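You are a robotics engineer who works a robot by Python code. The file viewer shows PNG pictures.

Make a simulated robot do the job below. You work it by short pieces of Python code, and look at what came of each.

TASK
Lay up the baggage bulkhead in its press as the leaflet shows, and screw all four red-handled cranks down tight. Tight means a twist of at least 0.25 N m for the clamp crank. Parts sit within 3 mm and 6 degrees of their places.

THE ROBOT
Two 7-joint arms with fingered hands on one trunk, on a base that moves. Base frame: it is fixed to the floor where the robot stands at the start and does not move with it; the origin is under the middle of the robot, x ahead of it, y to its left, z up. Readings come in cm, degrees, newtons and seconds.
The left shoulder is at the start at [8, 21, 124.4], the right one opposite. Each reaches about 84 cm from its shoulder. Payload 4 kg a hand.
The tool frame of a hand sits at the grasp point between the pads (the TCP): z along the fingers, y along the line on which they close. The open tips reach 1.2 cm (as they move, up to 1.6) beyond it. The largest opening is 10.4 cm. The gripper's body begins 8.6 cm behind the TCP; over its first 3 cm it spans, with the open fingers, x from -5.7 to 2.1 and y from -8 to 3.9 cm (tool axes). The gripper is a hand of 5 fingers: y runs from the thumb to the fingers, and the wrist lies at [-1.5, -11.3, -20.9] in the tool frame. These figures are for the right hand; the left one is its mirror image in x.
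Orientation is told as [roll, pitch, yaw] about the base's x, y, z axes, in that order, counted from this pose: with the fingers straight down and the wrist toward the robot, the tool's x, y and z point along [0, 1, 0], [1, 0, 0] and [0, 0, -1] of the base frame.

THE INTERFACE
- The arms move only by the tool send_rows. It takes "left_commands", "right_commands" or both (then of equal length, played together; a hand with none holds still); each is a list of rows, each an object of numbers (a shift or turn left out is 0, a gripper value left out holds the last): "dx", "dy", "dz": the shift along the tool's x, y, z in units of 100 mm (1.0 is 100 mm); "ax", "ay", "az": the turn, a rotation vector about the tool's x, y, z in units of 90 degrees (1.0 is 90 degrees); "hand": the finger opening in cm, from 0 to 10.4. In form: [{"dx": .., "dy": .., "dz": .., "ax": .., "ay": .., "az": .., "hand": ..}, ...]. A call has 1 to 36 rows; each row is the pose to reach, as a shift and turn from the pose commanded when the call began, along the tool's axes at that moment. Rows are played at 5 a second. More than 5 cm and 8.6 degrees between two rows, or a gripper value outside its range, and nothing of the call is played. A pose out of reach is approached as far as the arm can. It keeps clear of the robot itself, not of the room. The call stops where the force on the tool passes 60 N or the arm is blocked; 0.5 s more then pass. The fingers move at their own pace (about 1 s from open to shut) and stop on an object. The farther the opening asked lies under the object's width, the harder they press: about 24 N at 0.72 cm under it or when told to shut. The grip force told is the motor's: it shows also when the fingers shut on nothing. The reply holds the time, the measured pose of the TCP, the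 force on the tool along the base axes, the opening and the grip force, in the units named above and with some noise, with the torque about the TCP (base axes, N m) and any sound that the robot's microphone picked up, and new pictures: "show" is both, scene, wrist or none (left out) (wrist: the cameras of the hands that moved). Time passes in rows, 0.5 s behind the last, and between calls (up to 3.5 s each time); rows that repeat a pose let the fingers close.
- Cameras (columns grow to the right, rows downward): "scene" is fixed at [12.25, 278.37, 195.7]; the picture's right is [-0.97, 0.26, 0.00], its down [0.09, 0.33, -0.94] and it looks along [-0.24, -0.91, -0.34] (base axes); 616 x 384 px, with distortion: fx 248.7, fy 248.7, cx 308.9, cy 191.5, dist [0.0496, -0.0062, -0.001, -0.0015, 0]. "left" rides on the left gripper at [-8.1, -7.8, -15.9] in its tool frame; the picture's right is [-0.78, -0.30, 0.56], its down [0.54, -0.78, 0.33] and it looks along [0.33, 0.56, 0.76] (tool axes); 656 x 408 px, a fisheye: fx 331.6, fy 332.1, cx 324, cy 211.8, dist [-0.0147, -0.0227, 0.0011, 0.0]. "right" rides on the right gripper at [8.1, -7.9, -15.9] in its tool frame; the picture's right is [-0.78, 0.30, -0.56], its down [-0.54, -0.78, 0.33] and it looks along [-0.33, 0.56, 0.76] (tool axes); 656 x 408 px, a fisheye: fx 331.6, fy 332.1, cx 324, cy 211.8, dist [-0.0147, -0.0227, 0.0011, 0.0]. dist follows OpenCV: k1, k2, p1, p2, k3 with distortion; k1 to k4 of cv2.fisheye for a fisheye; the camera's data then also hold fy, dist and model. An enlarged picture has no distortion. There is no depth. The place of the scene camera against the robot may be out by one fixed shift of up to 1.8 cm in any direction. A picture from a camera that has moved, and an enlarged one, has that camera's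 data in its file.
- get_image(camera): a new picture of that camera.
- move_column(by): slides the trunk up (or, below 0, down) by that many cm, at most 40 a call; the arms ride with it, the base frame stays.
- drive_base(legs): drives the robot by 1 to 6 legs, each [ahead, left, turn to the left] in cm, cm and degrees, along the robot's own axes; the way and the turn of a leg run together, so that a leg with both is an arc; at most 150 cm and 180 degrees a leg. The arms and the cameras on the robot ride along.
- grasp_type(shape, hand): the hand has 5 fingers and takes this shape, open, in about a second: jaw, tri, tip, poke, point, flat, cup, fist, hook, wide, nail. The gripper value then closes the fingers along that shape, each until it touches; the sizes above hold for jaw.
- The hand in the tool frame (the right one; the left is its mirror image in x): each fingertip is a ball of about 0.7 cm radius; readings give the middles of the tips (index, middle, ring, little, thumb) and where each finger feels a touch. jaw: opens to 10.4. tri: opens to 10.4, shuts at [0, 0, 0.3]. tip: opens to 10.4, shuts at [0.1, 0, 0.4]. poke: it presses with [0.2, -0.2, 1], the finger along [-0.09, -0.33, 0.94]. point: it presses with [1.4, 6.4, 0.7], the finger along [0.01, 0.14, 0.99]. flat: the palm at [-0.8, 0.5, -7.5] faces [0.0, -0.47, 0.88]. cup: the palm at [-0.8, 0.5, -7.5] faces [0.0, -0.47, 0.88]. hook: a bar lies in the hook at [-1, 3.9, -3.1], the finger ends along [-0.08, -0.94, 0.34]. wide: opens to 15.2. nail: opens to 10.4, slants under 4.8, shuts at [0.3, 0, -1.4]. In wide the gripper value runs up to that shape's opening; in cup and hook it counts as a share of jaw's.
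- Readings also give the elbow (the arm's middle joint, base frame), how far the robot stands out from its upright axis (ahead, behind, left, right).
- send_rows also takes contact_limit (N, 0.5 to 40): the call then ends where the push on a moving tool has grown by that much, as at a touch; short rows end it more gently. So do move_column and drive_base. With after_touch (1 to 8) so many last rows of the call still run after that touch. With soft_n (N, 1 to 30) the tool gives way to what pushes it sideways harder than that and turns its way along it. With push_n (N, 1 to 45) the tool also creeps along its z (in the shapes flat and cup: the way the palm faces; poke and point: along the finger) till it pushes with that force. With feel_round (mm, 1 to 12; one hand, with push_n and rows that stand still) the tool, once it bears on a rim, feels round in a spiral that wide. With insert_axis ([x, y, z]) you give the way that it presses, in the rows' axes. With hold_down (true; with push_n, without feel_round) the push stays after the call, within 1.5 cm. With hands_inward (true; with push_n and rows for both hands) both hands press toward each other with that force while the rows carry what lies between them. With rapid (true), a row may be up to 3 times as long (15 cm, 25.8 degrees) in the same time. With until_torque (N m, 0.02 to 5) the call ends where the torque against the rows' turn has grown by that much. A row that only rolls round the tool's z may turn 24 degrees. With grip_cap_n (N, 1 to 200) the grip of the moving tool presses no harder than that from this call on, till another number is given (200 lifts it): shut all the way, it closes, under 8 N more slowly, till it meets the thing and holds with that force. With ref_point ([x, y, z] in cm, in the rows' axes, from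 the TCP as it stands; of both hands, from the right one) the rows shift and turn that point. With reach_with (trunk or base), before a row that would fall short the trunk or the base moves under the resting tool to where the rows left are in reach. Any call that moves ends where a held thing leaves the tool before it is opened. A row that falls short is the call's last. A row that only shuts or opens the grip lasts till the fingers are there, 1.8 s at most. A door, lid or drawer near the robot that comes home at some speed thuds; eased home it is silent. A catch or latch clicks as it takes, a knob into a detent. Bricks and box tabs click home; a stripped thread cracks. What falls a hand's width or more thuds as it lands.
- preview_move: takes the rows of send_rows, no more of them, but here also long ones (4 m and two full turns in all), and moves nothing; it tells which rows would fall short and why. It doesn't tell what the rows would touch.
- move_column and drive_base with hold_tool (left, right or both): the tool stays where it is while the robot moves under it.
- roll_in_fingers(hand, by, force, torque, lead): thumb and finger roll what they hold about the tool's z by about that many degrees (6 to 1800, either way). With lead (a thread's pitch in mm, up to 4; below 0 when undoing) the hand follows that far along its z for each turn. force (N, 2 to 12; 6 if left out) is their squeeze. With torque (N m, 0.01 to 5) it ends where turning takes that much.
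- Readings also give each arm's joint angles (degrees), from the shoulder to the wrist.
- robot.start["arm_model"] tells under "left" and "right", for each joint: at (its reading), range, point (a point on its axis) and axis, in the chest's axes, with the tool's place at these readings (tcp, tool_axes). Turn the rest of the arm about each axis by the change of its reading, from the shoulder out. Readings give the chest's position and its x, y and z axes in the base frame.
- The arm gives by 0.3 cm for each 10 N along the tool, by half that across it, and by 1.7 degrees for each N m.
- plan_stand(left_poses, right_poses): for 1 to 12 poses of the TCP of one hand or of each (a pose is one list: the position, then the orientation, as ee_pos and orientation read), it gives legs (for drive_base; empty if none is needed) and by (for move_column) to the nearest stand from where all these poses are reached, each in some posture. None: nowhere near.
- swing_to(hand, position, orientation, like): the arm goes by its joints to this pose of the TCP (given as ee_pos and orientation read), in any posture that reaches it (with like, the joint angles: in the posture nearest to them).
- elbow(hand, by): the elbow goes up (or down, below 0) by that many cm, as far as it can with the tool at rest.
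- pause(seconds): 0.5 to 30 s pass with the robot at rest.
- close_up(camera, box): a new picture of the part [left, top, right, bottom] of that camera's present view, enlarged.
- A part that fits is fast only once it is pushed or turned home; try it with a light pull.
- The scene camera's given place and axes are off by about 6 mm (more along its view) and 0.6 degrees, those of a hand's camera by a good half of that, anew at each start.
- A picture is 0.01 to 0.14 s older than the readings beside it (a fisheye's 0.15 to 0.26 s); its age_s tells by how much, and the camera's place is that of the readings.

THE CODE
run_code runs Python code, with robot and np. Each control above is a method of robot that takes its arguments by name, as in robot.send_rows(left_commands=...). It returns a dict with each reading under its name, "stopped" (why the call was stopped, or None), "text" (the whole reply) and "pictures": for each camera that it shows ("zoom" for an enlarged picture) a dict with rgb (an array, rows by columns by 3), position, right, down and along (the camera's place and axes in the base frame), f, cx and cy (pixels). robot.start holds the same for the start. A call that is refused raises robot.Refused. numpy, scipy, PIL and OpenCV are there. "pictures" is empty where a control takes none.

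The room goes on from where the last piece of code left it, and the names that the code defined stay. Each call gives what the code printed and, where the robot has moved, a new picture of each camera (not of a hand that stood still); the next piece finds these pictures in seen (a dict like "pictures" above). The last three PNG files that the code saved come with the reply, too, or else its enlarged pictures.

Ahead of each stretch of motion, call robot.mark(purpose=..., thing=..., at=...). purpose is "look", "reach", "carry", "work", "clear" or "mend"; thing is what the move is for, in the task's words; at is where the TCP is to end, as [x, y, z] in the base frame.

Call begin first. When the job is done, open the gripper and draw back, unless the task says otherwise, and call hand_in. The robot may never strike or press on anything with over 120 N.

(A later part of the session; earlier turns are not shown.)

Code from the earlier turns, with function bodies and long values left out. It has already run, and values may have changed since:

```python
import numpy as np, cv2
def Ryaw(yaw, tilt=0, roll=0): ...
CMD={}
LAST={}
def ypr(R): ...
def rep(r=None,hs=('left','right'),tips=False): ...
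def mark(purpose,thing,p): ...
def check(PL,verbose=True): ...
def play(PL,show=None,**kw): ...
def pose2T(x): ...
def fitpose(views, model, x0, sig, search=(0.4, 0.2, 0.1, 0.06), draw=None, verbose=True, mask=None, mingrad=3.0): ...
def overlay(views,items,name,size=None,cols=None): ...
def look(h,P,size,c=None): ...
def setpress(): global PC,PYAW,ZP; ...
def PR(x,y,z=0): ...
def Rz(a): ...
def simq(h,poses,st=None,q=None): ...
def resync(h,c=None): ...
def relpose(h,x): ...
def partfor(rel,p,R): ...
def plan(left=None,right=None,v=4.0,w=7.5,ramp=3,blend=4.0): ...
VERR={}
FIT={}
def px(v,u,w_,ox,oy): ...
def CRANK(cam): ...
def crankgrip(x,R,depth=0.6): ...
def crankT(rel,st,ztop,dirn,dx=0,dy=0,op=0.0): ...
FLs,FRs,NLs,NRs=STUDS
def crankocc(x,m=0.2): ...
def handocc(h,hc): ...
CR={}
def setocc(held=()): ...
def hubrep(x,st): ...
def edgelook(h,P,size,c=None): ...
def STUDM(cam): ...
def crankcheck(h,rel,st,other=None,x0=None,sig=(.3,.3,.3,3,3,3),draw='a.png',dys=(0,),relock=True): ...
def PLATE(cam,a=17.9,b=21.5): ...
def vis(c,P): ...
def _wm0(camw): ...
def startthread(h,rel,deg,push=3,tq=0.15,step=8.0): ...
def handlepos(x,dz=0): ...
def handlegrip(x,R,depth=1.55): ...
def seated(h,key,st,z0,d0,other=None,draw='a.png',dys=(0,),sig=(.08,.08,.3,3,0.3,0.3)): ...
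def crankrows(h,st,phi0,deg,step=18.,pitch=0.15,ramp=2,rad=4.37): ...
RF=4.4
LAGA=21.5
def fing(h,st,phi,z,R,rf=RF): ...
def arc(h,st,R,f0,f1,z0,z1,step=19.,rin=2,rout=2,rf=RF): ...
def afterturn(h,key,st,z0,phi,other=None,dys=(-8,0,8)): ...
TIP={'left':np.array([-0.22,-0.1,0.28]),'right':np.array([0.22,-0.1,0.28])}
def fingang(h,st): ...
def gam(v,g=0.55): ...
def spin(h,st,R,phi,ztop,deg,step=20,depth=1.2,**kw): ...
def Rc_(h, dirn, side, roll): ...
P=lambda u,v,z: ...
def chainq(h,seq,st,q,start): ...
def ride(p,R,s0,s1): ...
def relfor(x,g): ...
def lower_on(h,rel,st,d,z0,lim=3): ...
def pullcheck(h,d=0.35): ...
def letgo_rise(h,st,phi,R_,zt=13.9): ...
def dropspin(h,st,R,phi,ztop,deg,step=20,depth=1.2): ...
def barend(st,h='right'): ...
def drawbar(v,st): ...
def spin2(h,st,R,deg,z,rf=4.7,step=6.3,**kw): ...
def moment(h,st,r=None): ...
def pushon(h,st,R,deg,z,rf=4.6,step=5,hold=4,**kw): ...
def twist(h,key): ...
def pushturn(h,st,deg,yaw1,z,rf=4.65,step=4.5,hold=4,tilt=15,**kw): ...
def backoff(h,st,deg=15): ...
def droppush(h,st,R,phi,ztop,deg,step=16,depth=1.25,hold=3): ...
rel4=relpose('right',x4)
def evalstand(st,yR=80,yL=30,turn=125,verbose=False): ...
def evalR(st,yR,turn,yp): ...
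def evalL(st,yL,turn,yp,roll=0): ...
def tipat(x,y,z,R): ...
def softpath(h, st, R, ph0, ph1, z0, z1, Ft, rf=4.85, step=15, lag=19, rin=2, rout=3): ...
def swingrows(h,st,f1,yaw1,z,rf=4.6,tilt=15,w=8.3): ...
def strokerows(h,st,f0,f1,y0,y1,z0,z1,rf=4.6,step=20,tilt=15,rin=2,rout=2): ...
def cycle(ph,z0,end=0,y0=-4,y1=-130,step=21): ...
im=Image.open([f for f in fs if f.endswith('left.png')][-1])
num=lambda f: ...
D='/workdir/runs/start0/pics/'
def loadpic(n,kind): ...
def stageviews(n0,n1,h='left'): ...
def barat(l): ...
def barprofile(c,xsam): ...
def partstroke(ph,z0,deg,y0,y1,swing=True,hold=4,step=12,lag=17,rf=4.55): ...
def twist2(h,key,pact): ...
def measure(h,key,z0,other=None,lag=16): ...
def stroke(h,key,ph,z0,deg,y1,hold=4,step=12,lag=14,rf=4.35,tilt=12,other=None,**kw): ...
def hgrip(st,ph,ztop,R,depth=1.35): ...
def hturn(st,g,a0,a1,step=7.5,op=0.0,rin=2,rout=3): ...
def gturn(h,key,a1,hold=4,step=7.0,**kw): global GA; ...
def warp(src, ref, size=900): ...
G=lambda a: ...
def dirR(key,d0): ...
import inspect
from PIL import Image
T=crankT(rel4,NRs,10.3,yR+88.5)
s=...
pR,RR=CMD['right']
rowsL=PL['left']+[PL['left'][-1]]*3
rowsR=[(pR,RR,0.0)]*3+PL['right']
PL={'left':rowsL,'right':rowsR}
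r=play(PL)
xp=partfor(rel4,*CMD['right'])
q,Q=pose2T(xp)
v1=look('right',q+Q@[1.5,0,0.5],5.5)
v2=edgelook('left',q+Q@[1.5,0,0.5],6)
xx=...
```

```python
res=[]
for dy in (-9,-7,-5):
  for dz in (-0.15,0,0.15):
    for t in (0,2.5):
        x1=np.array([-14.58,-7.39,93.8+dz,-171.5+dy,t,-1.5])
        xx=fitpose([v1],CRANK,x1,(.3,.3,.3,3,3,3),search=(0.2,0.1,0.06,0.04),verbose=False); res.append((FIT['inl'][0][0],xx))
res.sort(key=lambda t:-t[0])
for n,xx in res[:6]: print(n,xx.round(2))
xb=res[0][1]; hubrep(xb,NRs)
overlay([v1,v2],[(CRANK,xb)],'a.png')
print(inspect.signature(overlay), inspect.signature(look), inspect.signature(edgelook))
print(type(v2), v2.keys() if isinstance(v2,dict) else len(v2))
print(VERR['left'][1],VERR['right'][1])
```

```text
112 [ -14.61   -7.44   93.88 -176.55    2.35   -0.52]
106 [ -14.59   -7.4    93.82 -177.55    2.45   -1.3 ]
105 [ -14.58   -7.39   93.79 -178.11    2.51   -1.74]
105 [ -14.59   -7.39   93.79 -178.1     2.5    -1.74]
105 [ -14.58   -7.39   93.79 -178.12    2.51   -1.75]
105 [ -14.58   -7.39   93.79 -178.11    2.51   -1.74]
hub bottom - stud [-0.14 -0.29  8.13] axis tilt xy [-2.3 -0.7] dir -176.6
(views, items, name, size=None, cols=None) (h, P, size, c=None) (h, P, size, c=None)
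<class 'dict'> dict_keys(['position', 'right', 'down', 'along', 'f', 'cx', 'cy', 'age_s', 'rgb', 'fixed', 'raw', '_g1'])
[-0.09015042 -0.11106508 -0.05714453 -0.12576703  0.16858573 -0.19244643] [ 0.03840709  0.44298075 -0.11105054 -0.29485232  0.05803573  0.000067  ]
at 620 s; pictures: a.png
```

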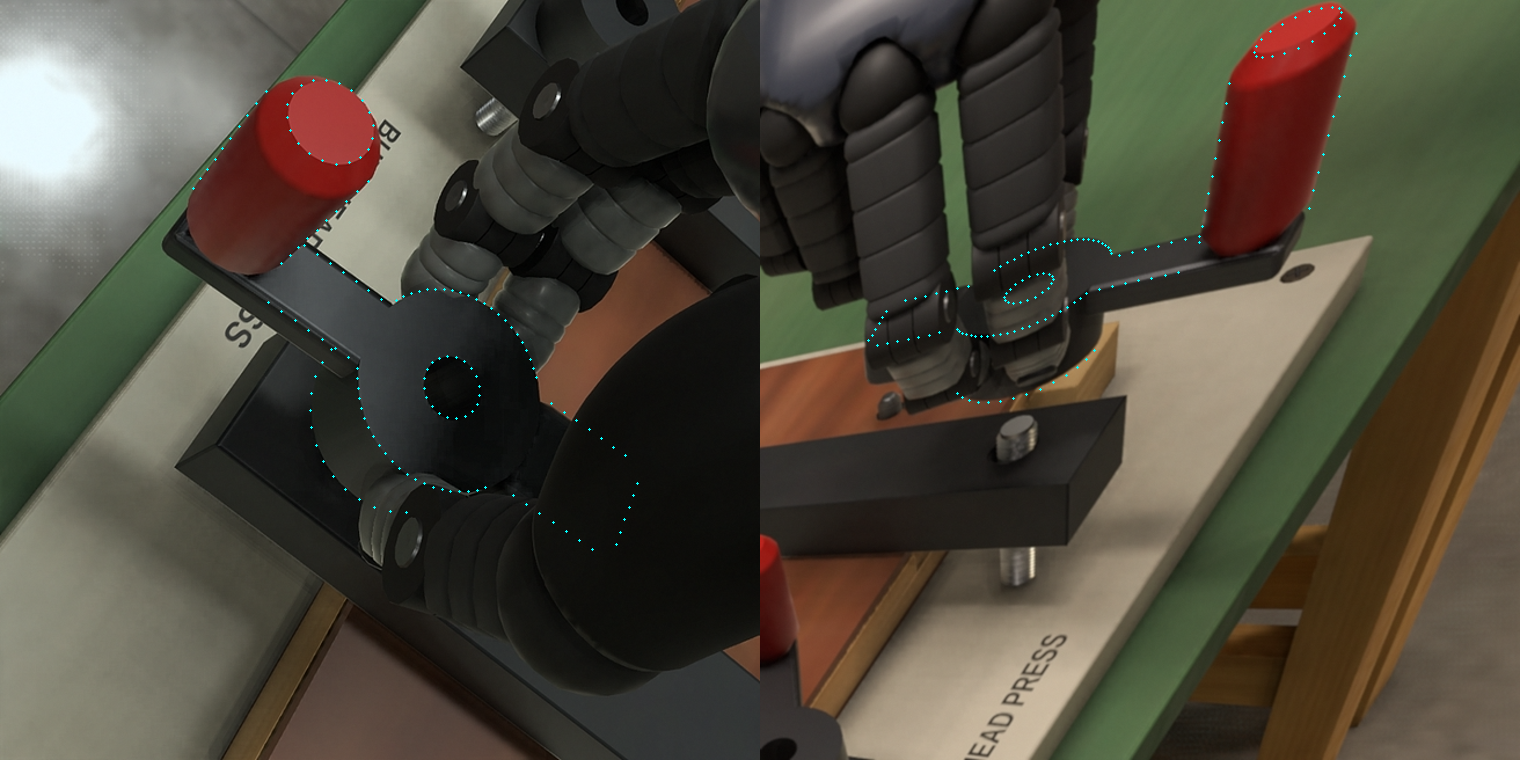

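```python
from PIL import ImageDraw
x=np.array([-14.60,-7.42,93.85,-177.0,2.4,-0.9]); rel=relpose('right',x); rel4b=rel
def proj(v,P):
    d=np.atleast_2d(P)-np.array(v['position']); z=d@np.array(v['along']); return np.c_[v['cx']+v['f']*(d@np.array(v['right']))/z,v['cy']+v['f']*(d@np.array(v['down']))/z]
vv=look('left',PR(*NRs,5.5),3.5)
im=Image.fromarray(vv['rgb']).resize((vv['rgb'].shape[1]*2,vv['rgb'].shape[0]*2)); D=ImageDraw.Draw(im)
th=np.radians(np.arange(0,360,15))
for z,rr in ((6.05,0.42),(5.2,0.5),(0,0.5)):
    for u in proj(vv,PR(*NRs,z)+rr*np.c_[np.cos(th),np.sin(th),0*th])*2+0.5: D.ellipse([u[0]-1.5,u[1]-1.5,u[0]+1.5,u[1]+1.5],fill=(0,255,255))
im.save('b.png')
for d in (-177,):
    wps=[crankT(rel,NRs,z,d) for z in (9.6,9.0,7.2)]; print([ (w[0].round(2),np.round(ypr(w[1]),1)) for w in wps])
    p,R,_=wps[-1]; c=PR(*NRs,7.7)
    rows=wps+[(c+Rz(a)@(p+[0,0,0.5]-c),Rz(a)@R,0.0) for a in -np.arange(8,131,8)]
    print(np.c_[[ypr(r[1])[0] for r in rows],simq('right',rows)].round(0))
```

```text
Traceback (most recent call last):
  File "code326", line 5, in <module>
    vv=look('left',PR(*NRs,5.5),3.5)
ValueError: The truth value of an array with more than one element is ambiguous. Use a.any() or a.all()
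at 620 s; pictures: none, as the robot has not moved
```

```python
import types,gc,dis
def uses(f,name):
    def rec(c): return name in c.co_names or any(rec(k) for k in c.co_consts if isinstance(k,types.CodeType))
    return rec(f.__code__)
U=[n for n,f in list(globals().items()) if isinstance(f,types.FunctionType) and uses(f,'proj')]; print(U)
old=[o for o in gc.get_objects() if isinstance(o,types.FunctionType) and o.__name__=='proj']; print([(o,o.__code__.co_filename) for o in old])
import linecache
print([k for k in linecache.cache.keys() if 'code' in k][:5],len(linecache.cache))
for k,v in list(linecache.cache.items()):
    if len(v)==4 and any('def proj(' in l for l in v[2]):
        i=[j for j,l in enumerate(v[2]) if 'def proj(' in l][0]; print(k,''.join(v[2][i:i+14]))
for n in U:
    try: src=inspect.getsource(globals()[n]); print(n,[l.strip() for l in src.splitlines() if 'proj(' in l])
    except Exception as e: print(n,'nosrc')
```

```text
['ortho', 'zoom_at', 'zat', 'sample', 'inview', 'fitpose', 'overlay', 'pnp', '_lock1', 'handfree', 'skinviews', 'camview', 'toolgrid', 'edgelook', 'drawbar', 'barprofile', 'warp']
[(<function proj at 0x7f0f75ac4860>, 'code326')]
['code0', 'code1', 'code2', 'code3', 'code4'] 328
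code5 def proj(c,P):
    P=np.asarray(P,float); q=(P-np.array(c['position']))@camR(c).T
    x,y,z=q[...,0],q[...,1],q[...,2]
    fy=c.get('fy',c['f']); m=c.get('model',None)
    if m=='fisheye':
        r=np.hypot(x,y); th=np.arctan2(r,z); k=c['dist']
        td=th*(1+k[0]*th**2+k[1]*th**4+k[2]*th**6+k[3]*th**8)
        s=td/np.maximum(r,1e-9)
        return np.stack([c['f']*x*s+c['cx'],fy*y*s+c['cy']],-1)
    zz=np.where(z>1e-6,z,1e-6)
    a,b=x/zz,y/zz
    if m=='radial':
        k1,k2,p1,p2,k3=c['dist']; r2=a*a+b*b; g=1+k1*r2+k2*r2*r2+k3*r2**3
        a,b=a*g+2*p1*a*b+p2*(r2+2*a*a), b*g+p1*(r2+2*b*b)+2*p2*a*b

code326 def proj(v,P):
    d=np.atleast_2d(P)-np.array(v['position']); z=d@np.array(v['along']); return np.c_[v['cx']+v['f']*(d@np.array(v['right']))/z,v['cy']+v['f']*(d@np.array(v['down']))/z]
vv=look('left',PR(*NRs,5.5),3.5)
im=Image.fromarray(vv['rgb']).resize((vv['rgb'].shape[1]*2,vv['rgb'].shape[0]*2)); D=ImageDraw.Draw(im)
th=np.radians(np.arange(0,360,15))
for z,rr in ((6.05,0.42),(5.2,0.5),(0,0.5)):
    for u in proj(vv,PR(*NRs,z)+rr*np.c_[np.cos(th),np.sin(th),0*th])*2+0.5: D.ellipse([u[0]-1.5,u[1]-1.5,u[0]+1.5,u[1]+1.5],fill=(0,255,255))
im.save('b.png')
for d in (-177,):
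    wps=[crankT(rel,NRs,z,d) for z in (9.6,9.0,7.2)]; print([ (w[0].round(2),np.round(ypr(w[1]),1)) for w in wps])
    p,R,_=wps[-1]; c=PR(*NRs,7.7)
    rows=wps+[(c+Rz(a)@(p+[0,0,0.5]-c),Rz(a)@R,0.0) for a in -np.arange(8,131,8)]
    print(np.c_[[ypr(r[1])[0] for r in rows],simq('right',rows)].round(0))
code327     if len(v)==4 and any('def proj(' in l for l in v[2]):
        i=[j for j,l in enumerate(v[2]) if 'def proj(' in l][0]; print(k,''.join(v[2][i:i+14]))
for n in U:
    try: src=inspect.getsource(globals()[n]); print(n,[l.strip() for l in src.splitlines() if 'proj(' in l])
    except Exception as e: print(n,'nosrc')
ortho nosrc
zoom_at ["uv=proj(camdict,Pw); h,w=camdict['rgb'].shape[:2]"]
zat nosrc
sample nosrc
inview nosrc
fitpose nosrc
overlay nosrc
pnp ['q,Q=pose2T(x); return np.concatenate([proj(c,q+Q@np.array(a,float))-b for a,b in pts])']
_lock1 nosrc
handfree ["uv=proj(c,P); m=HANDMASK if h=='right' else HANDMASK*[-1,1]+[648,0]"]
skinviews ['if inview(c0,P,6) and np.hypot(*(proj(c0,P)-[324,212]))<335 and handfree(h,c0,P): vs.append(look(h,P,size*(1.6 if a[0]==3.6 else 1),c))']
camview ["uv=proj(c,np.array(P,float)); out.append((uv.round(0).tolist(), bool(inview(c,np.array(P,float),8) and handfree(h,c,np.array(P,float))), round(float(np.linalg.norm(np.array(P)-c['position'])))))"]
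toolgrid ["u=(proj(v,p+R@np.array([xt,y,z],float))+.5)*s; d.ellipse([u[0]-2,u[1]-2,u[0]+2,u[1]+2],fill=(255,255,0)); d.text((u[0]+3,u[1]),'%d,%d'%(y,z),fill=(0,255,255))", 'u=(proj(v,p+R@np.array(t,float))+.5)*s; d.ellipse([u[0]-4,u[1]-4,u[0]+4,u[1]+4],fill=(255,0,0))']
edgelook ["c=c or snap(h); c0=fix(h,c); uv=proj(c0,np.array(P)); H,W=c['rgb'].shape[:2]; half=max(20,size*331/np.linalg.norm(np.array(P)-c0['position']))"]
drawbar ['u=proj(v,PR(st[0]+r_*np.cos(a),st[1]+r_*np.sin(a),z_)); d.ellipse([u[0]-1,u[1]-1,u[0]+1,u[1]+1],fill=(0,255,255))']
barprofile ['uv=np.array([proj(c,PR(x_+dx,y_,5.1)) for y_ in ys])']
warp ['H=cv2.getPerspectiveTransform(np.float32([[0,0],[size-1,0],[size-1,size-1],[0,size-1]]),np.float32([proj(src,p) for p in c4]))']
at 620 s; pictures: none, as the robot has not moved
```

```python
import ast
def findsrc(name,upto=326):
    out=None
    for i in range(upto):
        k=f'code{i}'
        if k not in linecache.cache: continue
        src=''.join(linecache.cache[k][2])
        try: t=ast.parse(src)
        except: continue
        for n in t.body:
            if isinstance(n,ast.FunctionDef) and n.name==name: out=(k,ast.get_source_segment(src,n))
    return out
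k,s=findsrc('proj'); print(k); print(s); exec(s,globals())
for n in ['move','plan','play','check','mark','resync','shape','rep']:
    k,s=findsrc(n); print('#',k); print(s)
for n in ['T','D','U','old','res','un','rel','th','vv','im','r','s','k','z']:
    if findsrc(n): print('clash',n)
```

```text
Traceback (most recent call last):
  File "code328", line 13, in <module>
    k,s=findsrc('proj'); print(k); print(s); exec(s,globals())
    ^^^
TypeError: cannot unpack non-iterable NoneType object
at 620 s; pictures: none, as the robot has not moved
```

```python
def textsrc(name,upto=326):
    out=None
    for i in range(upto):
        k=f'code{i}'
        if k not in linecache.cache: continue
        L=linecache.cache[k][2]
        for j,l in enumerate(L):
            if l.startswith(f'def {name}('):
                e=j+1
                while e<len(L) and (L[e].startswith((' ','\t')) or not L[e].strip()): e+=1
                out=(k,''.join(L[j:e]))
    return out
k_,s_=textsrc('proj'); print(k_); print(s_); exec(s_,globals())
for n in ['move','plan','play','check','mark','resync','shape','rep']:
    k_,s_=textsrc(n); print('#',k_); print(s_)
for n in ['T','D','U','old','res','un','rel','th','vv','im','r','s','k','z','uses','xp','xb','xn','nom','act','hc']:
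    if textsrc(n): print('clash',n)
```

```text
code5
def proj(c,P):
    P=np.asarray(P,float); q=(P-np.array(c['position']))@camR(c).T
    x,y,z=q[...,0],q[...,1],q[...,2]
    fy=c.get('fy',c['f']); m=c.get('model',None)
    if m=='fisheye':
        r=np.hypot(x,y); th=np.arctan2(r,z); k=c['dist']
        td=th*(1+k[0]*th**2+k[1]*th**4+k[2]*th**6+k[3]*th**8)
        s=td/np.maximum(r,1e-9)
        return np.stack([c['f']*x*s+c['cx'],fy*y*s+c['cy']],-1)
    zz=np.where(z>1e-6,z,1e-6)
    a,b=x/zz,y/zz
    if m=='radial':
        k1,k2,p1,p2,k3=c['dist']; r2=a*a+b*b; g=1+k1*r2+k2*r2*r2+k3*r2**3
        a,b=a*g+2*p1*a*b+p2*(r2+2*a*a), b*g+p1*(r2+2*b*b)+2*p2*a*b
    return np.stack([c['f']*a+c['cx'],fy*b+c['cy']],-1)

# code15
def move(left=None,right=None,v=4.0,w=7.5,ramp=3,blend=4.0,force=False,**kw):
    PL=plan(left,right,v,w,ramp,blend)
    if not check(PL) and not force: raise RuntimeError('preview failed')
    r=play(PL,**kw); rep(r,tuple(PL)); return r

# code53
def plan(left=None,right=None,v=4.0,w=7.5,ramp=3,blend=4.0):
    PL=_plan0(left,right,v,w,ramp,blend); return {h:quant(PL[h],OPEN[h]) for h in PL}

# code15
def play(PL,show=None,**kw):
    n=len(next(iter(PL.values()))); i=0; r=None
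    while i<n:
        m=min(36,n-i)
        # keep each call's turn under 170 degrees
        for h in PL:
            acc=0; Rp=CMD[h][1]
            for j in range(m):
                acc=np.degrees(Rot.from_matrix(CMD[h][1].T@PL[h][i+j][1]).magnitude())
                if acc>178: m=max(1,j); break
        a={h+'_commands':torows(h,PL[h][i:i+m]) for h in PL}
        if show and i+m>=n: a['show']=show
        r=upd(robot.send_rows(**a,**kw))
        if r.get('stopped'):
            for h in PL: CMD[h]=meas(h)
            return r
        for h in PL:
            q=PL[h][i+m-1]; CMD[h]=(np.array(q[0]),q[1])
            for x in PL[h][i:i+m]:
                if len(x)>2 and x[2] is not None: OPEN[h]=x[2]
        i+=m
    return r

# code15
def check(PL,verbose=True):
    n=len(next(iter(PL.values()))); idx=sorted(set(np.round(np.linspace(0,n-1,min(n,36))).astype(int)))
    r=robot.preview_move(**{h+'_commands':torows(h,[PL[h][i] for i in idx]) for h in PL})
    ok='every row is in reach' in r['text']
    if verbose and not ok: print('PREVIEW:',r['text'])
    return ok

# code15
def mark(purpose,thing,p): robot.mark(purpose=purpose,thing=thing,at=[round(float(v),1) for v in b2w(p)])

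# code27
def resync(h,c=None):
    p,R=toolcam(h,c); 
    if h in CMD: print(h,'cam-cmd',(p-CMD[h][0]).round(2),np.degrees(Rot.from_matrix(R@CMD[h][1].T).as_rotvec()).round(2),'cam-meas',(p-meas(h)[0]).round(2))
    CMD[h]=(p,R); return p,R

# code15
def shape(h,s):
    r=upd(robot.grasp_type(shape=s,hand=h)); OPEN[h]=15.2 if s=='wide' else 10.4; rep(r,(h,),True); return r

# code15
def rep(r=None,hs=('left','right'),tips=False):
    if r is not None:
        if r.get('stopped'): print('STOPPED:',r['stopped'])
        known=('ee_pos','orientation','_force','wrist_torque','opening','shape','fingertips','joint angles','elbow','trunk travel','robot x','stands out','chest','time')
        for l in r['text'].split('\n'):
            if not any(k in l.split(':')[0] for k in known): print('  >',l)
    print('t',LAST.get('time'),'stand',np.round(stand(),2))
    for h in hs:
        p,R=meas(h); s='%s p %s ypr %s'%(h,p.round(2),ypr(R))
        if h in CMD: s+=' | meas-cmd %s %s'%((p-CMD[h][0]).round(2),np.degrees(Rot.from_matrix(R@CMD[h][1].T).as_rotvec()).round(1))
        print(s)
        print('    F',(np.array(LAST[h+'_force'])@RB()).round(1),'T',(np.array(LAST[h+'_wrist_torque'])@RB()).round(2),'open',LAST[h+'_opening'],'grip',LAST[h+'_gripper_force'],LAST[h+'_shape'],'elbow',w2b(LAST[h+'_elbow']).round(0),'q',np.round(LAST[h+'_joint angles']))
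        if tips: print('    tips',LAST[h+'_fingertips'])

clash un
at 620 s; pictures: none, as the robot has not moved
```

```python
k_,s_=textsrc('un',320); print(k_,s_); exec(s_,globals())
vv=look('left',PR(*NRs,5.5),3.5)
im_=Image.fromarray(vv['rgb']).resize((vv['rgb'].shape[1]*2,vv['rgb'].shape[0]*2)); D_=ImageDraw.Draw(im_)
th_=np.radians(np.arange(0,360,15))
for z_,rr_ in ((6.05,0.42),(5.2,0.5),(0,0.5)):
    for u_ in (proj(vv,PR(*NRs,z_)+rr_*np.c_[np.cos(th_),np.sin(th_),0*th_])+.5)*2: D_.ellipse([u_[0]-1.5,u_[1]-1.5,u_[0]+1.5,u_[1]+1.5],fill=(0,255,255))
im_.save('b.png')
for d in (-177,):
    wps=[crankT(rel,NRs,z,d) for z in (9.6,9.0,7.2)]; print([ (w[0].round(2),np.round(ypr(w[1]),1)) for w in wps])
    p,R,_=wps[-1]; c=PR(*NRs,7.7)
    rows=wps+[(c+Rz(a)@(p+[0,0,0.5]-c),Rz(a)@R,0.0) for a in -np.arange(8,131,8)]
    print(np.c_[[ypr(r[1])[0] for r in rows],simq('right',rows)].round(0))
```

```text
code6 def un(uv,s): return ((uv[0]+.5)/s-.5,(uv[1]+.5)/s-.5)

[(array([-14.15,  -6.92,  93.08]), array([99.9, -0. ,  5.4])), (array([-14.15,  -6.92,  92.48]), array([99.9, -0. ,  5.4])), (array([-14.15,  -6.92,  90.68]), array([99.9, -0. ,  5.4]))]
[[100. -37. -29. 112.  25.   0.  48.  59. -77.  71.  94. -90. -79.]
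 [100. -37. -29. 112.  26.   0.  48.  58. -77.  70.  94. -89. -80.]
 [100. -37. -28. 112.  27.   0.  48.  57. -78.  68.  93. -88. -82.]
 [ 92. -38. -29. 111.  31.   0.  51.  56. -78.  72.  91. -84. -74.]
 [ 84. -40. -29. 110.  34.   0.  55.  54. -79.  76.  88. -81. -67.]
 [ 76. -42. -29. 109.  38.   0.  58.  52. -79.  80.  85. -77. -60.]
 [ 68. -43. -29. 109.  41.   0.  62.  50. -81.  84.  81. -74. -52.]
 [ 60. -45. -29. 108.  42.   0.  65.  48. -82.  88.  77. -71. -44.]
 [ 52. -46. -29. 107.  39.   0.  68.  46. -83.  92.  71. -68. -35.]
 [ 44. -47. -29. 107.  36.   0.  71.  44. -85.  95.  65. -66. -26.]
 [ 36. -48. -28. 106.  34.   0.  73.  42. -87.  99.  58. -65. -16.]
 [ 28. -49. -27. 105.  32.   0.  75.  39. -88. 102.  49. -64.  -7.]
 [ 20. -50. -26. 104.  30.   0.  77.  36. -89. 105.  41. -65.   3.]
 [ 12. -51. -25. 103.  29.   0.  78.  33. -90. 107.  32. -67.  12.]
 [  4. -51. -23. 102.  29.   0.  78.  29. -91. 109.  23. -69.  20.]
 [ -4. -51. -21. 101.  29.   0.  78.  25. -91. 110.  15. -72.  28.]
 [-12. -51. -20. 100.  31.   0.  76.  22. -91. 111.   7. -76.  36.]
 [-20. -51. -18. 100.  35.   0.  72.  19. -89. 111.  -1. -79.  43.]
 [-28. -51. -17. 100.  32.   0.  67.  17. -85. 110.  -7. -83.  51.]]
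at 620 s; pictures: b.png
```

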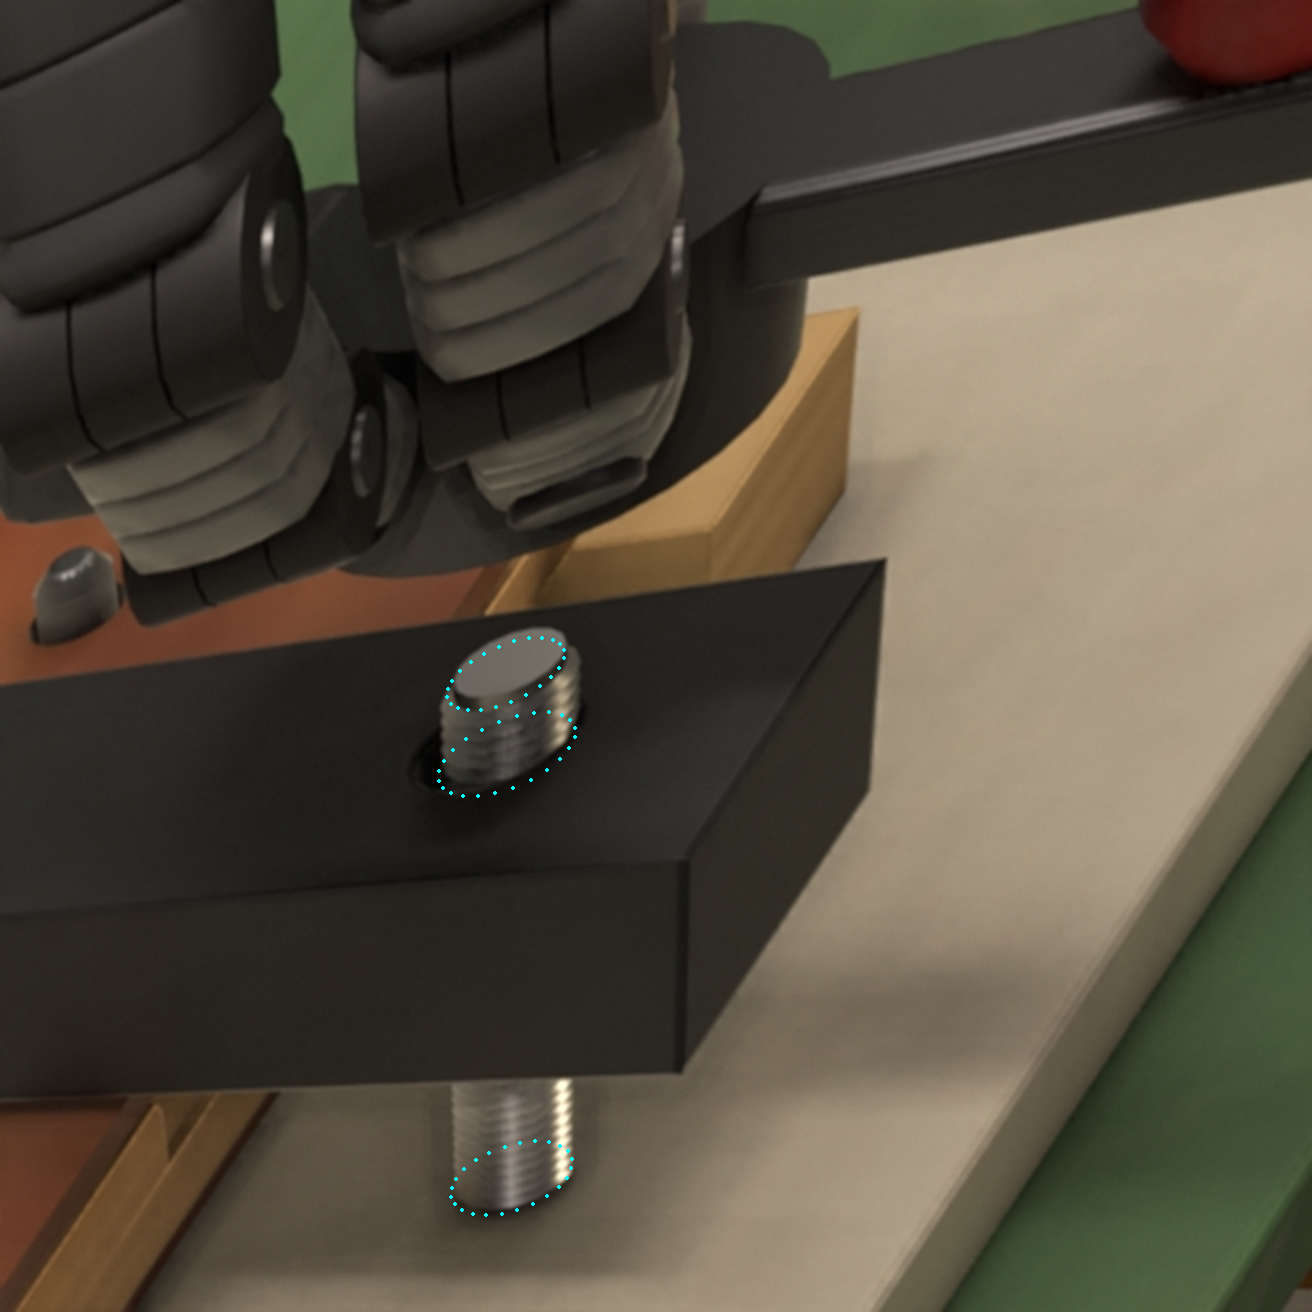

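```python
r=lower_on('right',rel,NRs,-177,10.1)
VERR.pop('right',None); resync('right')
x=crankcheck('right',rel,NRs,other='left',sig=(.2,.2,.2,2,2,2))
```

```text
STOPPED: stopped in row 9 (right hand): the force on the tool changed by as much as was asked; the commanded pose now lies on the row's line, as far along as the tool got
  > right_touch: [[0.79, 1.29, 0.35], [-0.61, 1.18, 0.36], -, -, [0.13, -1.76, 0.23]]
  > right joints allow a turn about the tool's z of: [160.0, -100.0]
  > stopped in row 9 (right hand): the force on the tool changed by as much as was asked; the commanded pose now lies on the row's line, as far along as the tool got
t 622.8 stand [-60.19  12.49   0.   128.13]
right p [-14.35  -6.9   91.41] ypr [99.9 -0.2  5.8] | meas-cmd [0. 0. 0.] [0. 0. 0.]
    F [-0.7 -0.5  0. ] T [ 0.    0.02 -0.02] open 2.44 grip 13.9 tri elbow [-37. -29. 112.] q [ 47.  58. -77.  70.  92. -89. -80.]
    tips [[0.91, 1.76, 0.3], [-0.82, 1.57, 0.31], [-2.49, -0.38, -6.59], [-3.69, -0.52, -7.03], [0.03, -2.21, 0.3]]
right cam-cmd [0.02 0.04 0.11] [-0.14 -0.06 -0.07] cam-meas [0.02 0.04 0.11]
lock right [(23, 29), (16, 16), (10, 10), (5, 5)] err [ 0.3   0.17  0.   -0.12  0.24 -0.06]
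   actual-cmd [ 0.03 -0.14 -0.05] [0.34 0.01 0.07]
crank [ -14.55   -7.28   91.88 -176.41    0.28   -0.24] [(72, 108), (70, 152)]
hub bottom - stud [-0.15 -0.15  6.12] axis tilt xy [-0.3 -0.3] dir -176.4
at 623 s; pictures: scene, right, a.png
```

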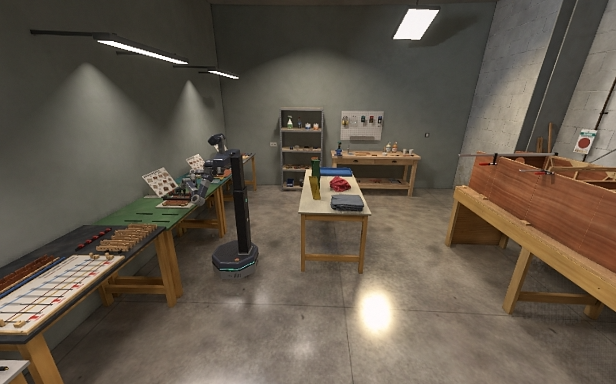

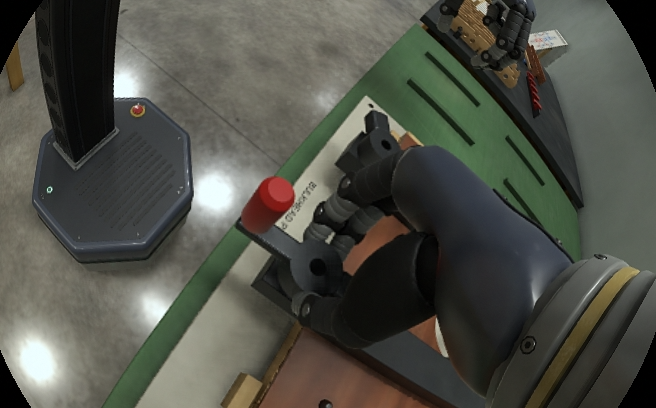

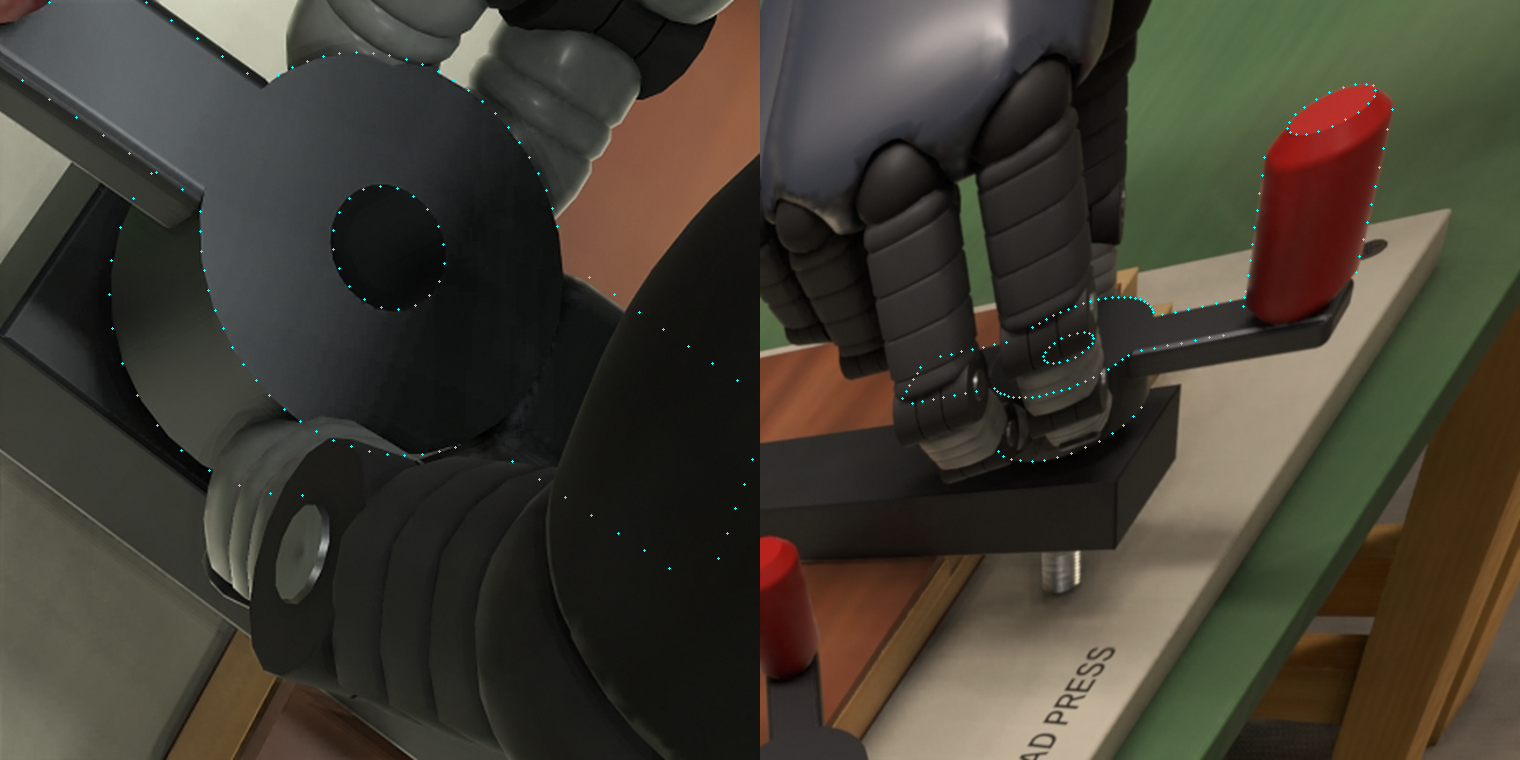

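```python
rel=relpose('right',x); p,R=CMD['right']; sh=np.array([0.16,0.15,0])
wps=[(p+sh*0.6+[0,0,0.04],R,0.0),(p+sh,R,0.0),(p+sh,R,0.0)]+[(p+sh-[0,0,dz],R,0.0) for dz in (0.12,0.26,0.4,0.54,0.68,0.8)]
mark('carry','crank',wps[-1][0]); r=play({'right':wps},contact_limit=3); rep(r,('right',),True)
VERR.pop('right',None); resync('right')
x=crankcheck('right',rel,NRs,other='left',sig=(.2,.2,.2,2,2,2))
```

```text
STOPPED: stopped in row 9 (right hand): the force on the tool changed by as much as was asked; the commanded pose now lies on the row's line, as far along as the tool got
  > right_touch: [[0.82, 1.25, 0.32], [-0.57, 1.23, 0.28], -, -, [0.14, -1.66, 0.31]]
  > right joints allow a turn about the tool's z of: [160.0, -100.0]
  > stopped in row 9 (right hand): the force on the tool changed by as much as was asked; the commanded pose now lies on the row's line, as far along as the tool got
t 625.1 stand [-60.19  12.49   0.   128.14]
right p [-14.07  -6.78  91.17] ypr [99.9 -0.2  5.8] | meas-cmd [0. 0. 0.] [0. 0. 0.]
    F [-0.7  1.2 -0.3] T [-0.01 -0.01  0.01] open 2.44 grip 14.3 tri elbow [-37. -29. 112.] q [ 47.  57. -77.  69.  92. -88. -81.]
    tips [[0.91, 1.8, 0.37], [-0.82, 1.57, 0.31], [-2.49, -0.38, -6.59], [-3.69, -0.52, -7.03], [0.03, -2.21, 0.3]]
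right cam-cmd [-0.16 -0.04  0.02] [-0.19 -0.11  0.07] cam-meas [-0.16 -0.04  0.02]
lock right [(19, 29), (16, 16), (9, 9), (6, 6)] err [ 0.22  0.24  0.11 -0.11  0.29  0.09]
   actual-cmd [ 0.12 -0.1  -0.18] [ 0.34  0.   -0.07]
crank [ -14.38   -7.19   91.41 -176.45    0.15    0.08] [(73, 109), (78, 152)]
hub bottom - stud [ 0.01 -0.06  5.66] axis tilt xy [-0.2  0.1] dir -176.5
at 625 s; pictures: scene, right, a.png
```

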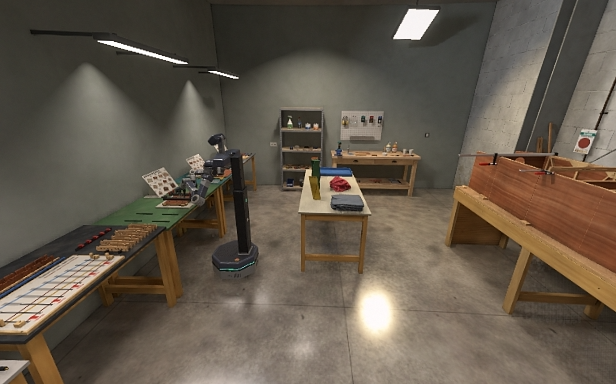

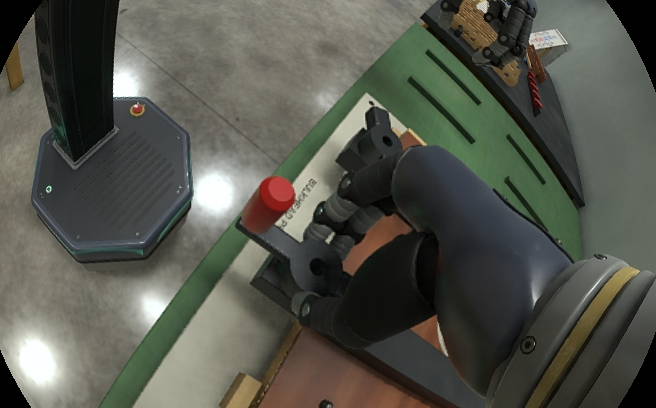

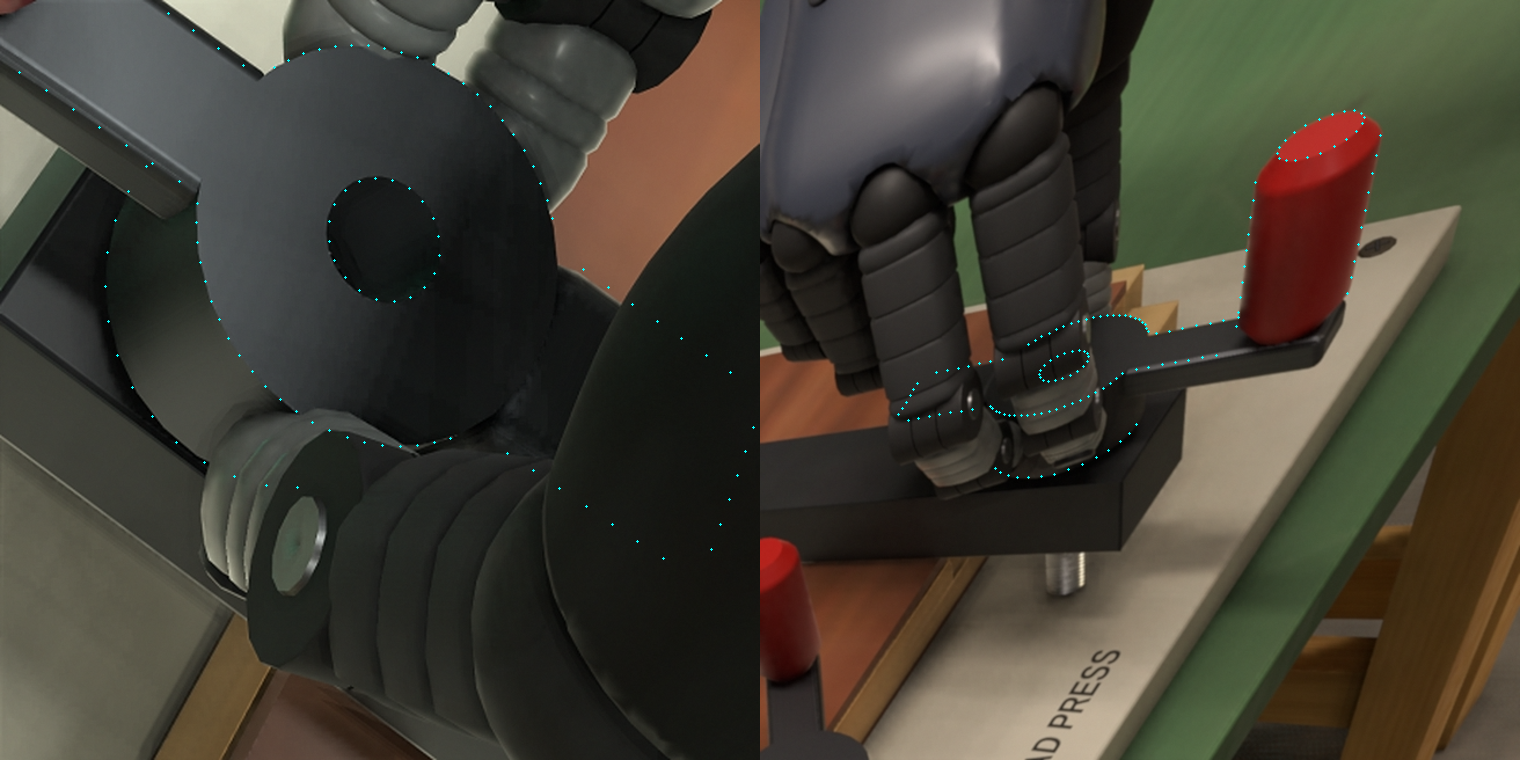

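```python
rel=relpose('right',x); D0=x[3]
r=startthread('right',rel,110)
if not r.get('stopped'):
    VERR.pop('right',None); resync('right')
    r=pullcheck('right')
    print(LAST['right_mean force'])
```

```text
min margin 28.0 err 0.0
  > right_touch: [[0.67, 1.28, 0.33], [-0.64, 1.08, 0.29], -, -, [-0.06, -1.76, 0.29]]
  > right joints allow a turn about the tool's z of: [60.0, -220.0]
t 628.5 stand [-60.19  12.49   0.   128.17]
right p [-14.08  -7.37  91.05] ypr [-10.4  -0.3   5.6] | meas-cmd [0.15 0.16 0.03] [-0.   0.2 -0.3]
    F [-3.1  3.3  1.4] T [ 0.03 -0.    0.04] open 2.46 grip 14.0 tri elbow [-52. -18. 100.] q [ 74.  18. -85. 110.   6. -76.  29.]
    tips [[0.83, 1.69, 0.31], [-0.91, 1.52, 0.3], [-2.49, -0.38, -6.59], [-3.69, -0.52, -7.03], [-0.14, -2.33, 0.28]]
right cam-cmd [-0.08  0.14  0.07] [-0.01  0.22 -0.11] cam-meas [-0.23 -0.02  0.04]
  > left_mean force: [0.24, 0.11, 0.16]
  > right_mean force: [-2.03, 2.21, -4.52]
  > right_touch: [[0.56, 1.34, 0.39], [-0.58, 1.07, 0.32], -, -, [0.0, -1.87, 0.27]]
  > right joints allow a turn about the tool's z of: [60.0, -220.0]
t 629.3 stand [-60.19  12.49   0.   128.13]
right p [-14.1   -7.41  91.22] ypr [-10.2  -0.4   5.4] | meas-cmd [ 0.21 -0.02 -0.22] [-0.2  0.2  0. ]
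    F [-3.   2.6 -4.6] T [-0.03 -0.05  0.04] open 2.43 grip 13.7 tri elbow [-52. -18. 100.] q [ 73.  18. -85. 110.   6. -76.  29.]
[-2.03, 2.21, -4.52]
at 629 s; pictures: scene, right
```

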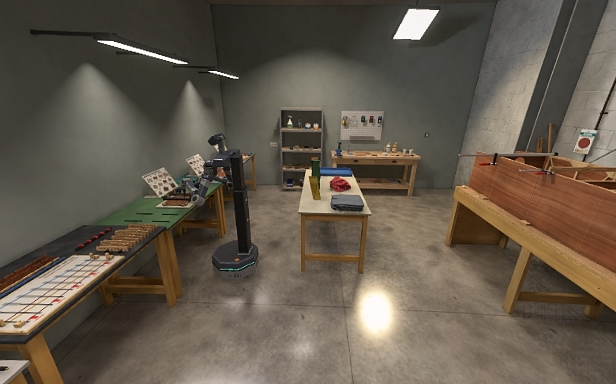

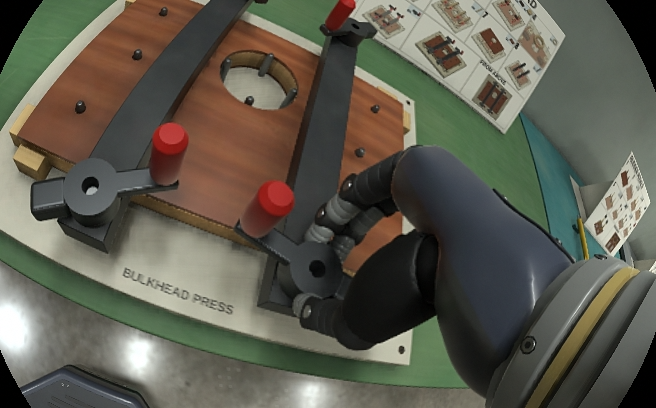

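```python
nomR=CMD['right']; VERR.pop('right',None); VERR.pop('left',None); resync('right')
x=crankcheck('right',rel,NRs,other='left',sig=(.2,.2,.3,3,2,2),dys=(-3,0,3))
print(CMD['right'][0]-nomR[0])
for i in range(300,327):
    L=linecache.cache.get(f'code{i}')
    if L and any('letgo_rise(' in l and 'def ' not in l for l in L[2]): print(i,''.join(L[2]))
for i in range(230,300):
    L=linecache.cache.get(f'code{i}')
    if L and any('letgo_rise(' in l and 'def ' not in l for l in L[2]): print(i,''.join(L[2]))
print(TIP,RF,LAGA)
```

```text
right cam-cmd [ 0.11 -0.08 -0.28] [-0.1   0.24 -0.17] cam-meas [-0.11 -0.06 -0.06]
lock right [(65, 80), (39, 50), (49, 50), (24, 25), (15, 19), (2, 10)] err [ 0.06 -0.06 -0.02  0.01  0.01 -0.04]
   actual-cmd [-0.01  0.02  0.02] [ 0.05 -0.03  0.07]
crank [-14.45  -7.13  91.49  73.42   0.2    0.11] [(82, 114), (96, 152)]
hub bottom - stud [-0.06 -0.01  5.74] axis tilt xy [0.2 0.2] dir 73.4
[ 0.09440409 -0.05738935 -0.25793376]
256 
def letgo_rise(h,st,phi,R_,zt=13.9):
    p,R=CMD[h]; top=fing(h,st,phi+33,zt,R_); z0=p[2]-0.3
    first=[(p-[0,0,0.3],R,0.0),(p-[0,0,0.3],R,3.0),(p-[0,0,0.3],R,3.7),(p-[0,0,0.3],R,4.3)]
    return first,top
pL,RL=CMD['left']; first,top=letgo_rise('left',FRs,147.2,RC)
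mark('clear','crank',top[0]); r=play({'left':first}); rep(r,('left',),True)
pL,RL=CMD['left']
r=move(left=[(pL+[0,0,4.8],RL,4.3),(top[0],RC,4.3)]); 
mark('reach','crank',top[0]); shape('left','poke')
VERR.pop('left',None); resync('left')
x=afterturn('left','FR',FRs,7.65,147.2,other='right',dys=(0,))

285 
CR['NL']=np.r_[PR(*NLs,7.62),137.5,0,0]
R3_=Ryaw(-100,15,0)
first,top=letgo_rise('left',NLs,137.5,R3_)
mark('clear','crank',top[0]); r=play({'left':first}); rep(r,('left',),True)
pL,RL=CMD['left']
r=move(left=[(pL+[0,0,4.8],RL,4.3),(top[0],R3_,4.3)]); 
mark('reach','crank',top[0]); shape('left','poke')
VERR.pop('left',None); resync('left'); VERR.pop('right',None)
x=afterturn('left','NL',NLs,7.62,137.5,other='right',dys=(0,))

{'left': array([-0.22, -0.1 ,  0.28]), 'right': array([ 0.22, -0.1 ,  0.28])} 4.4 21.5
at 629 s; pictures: a.png
```

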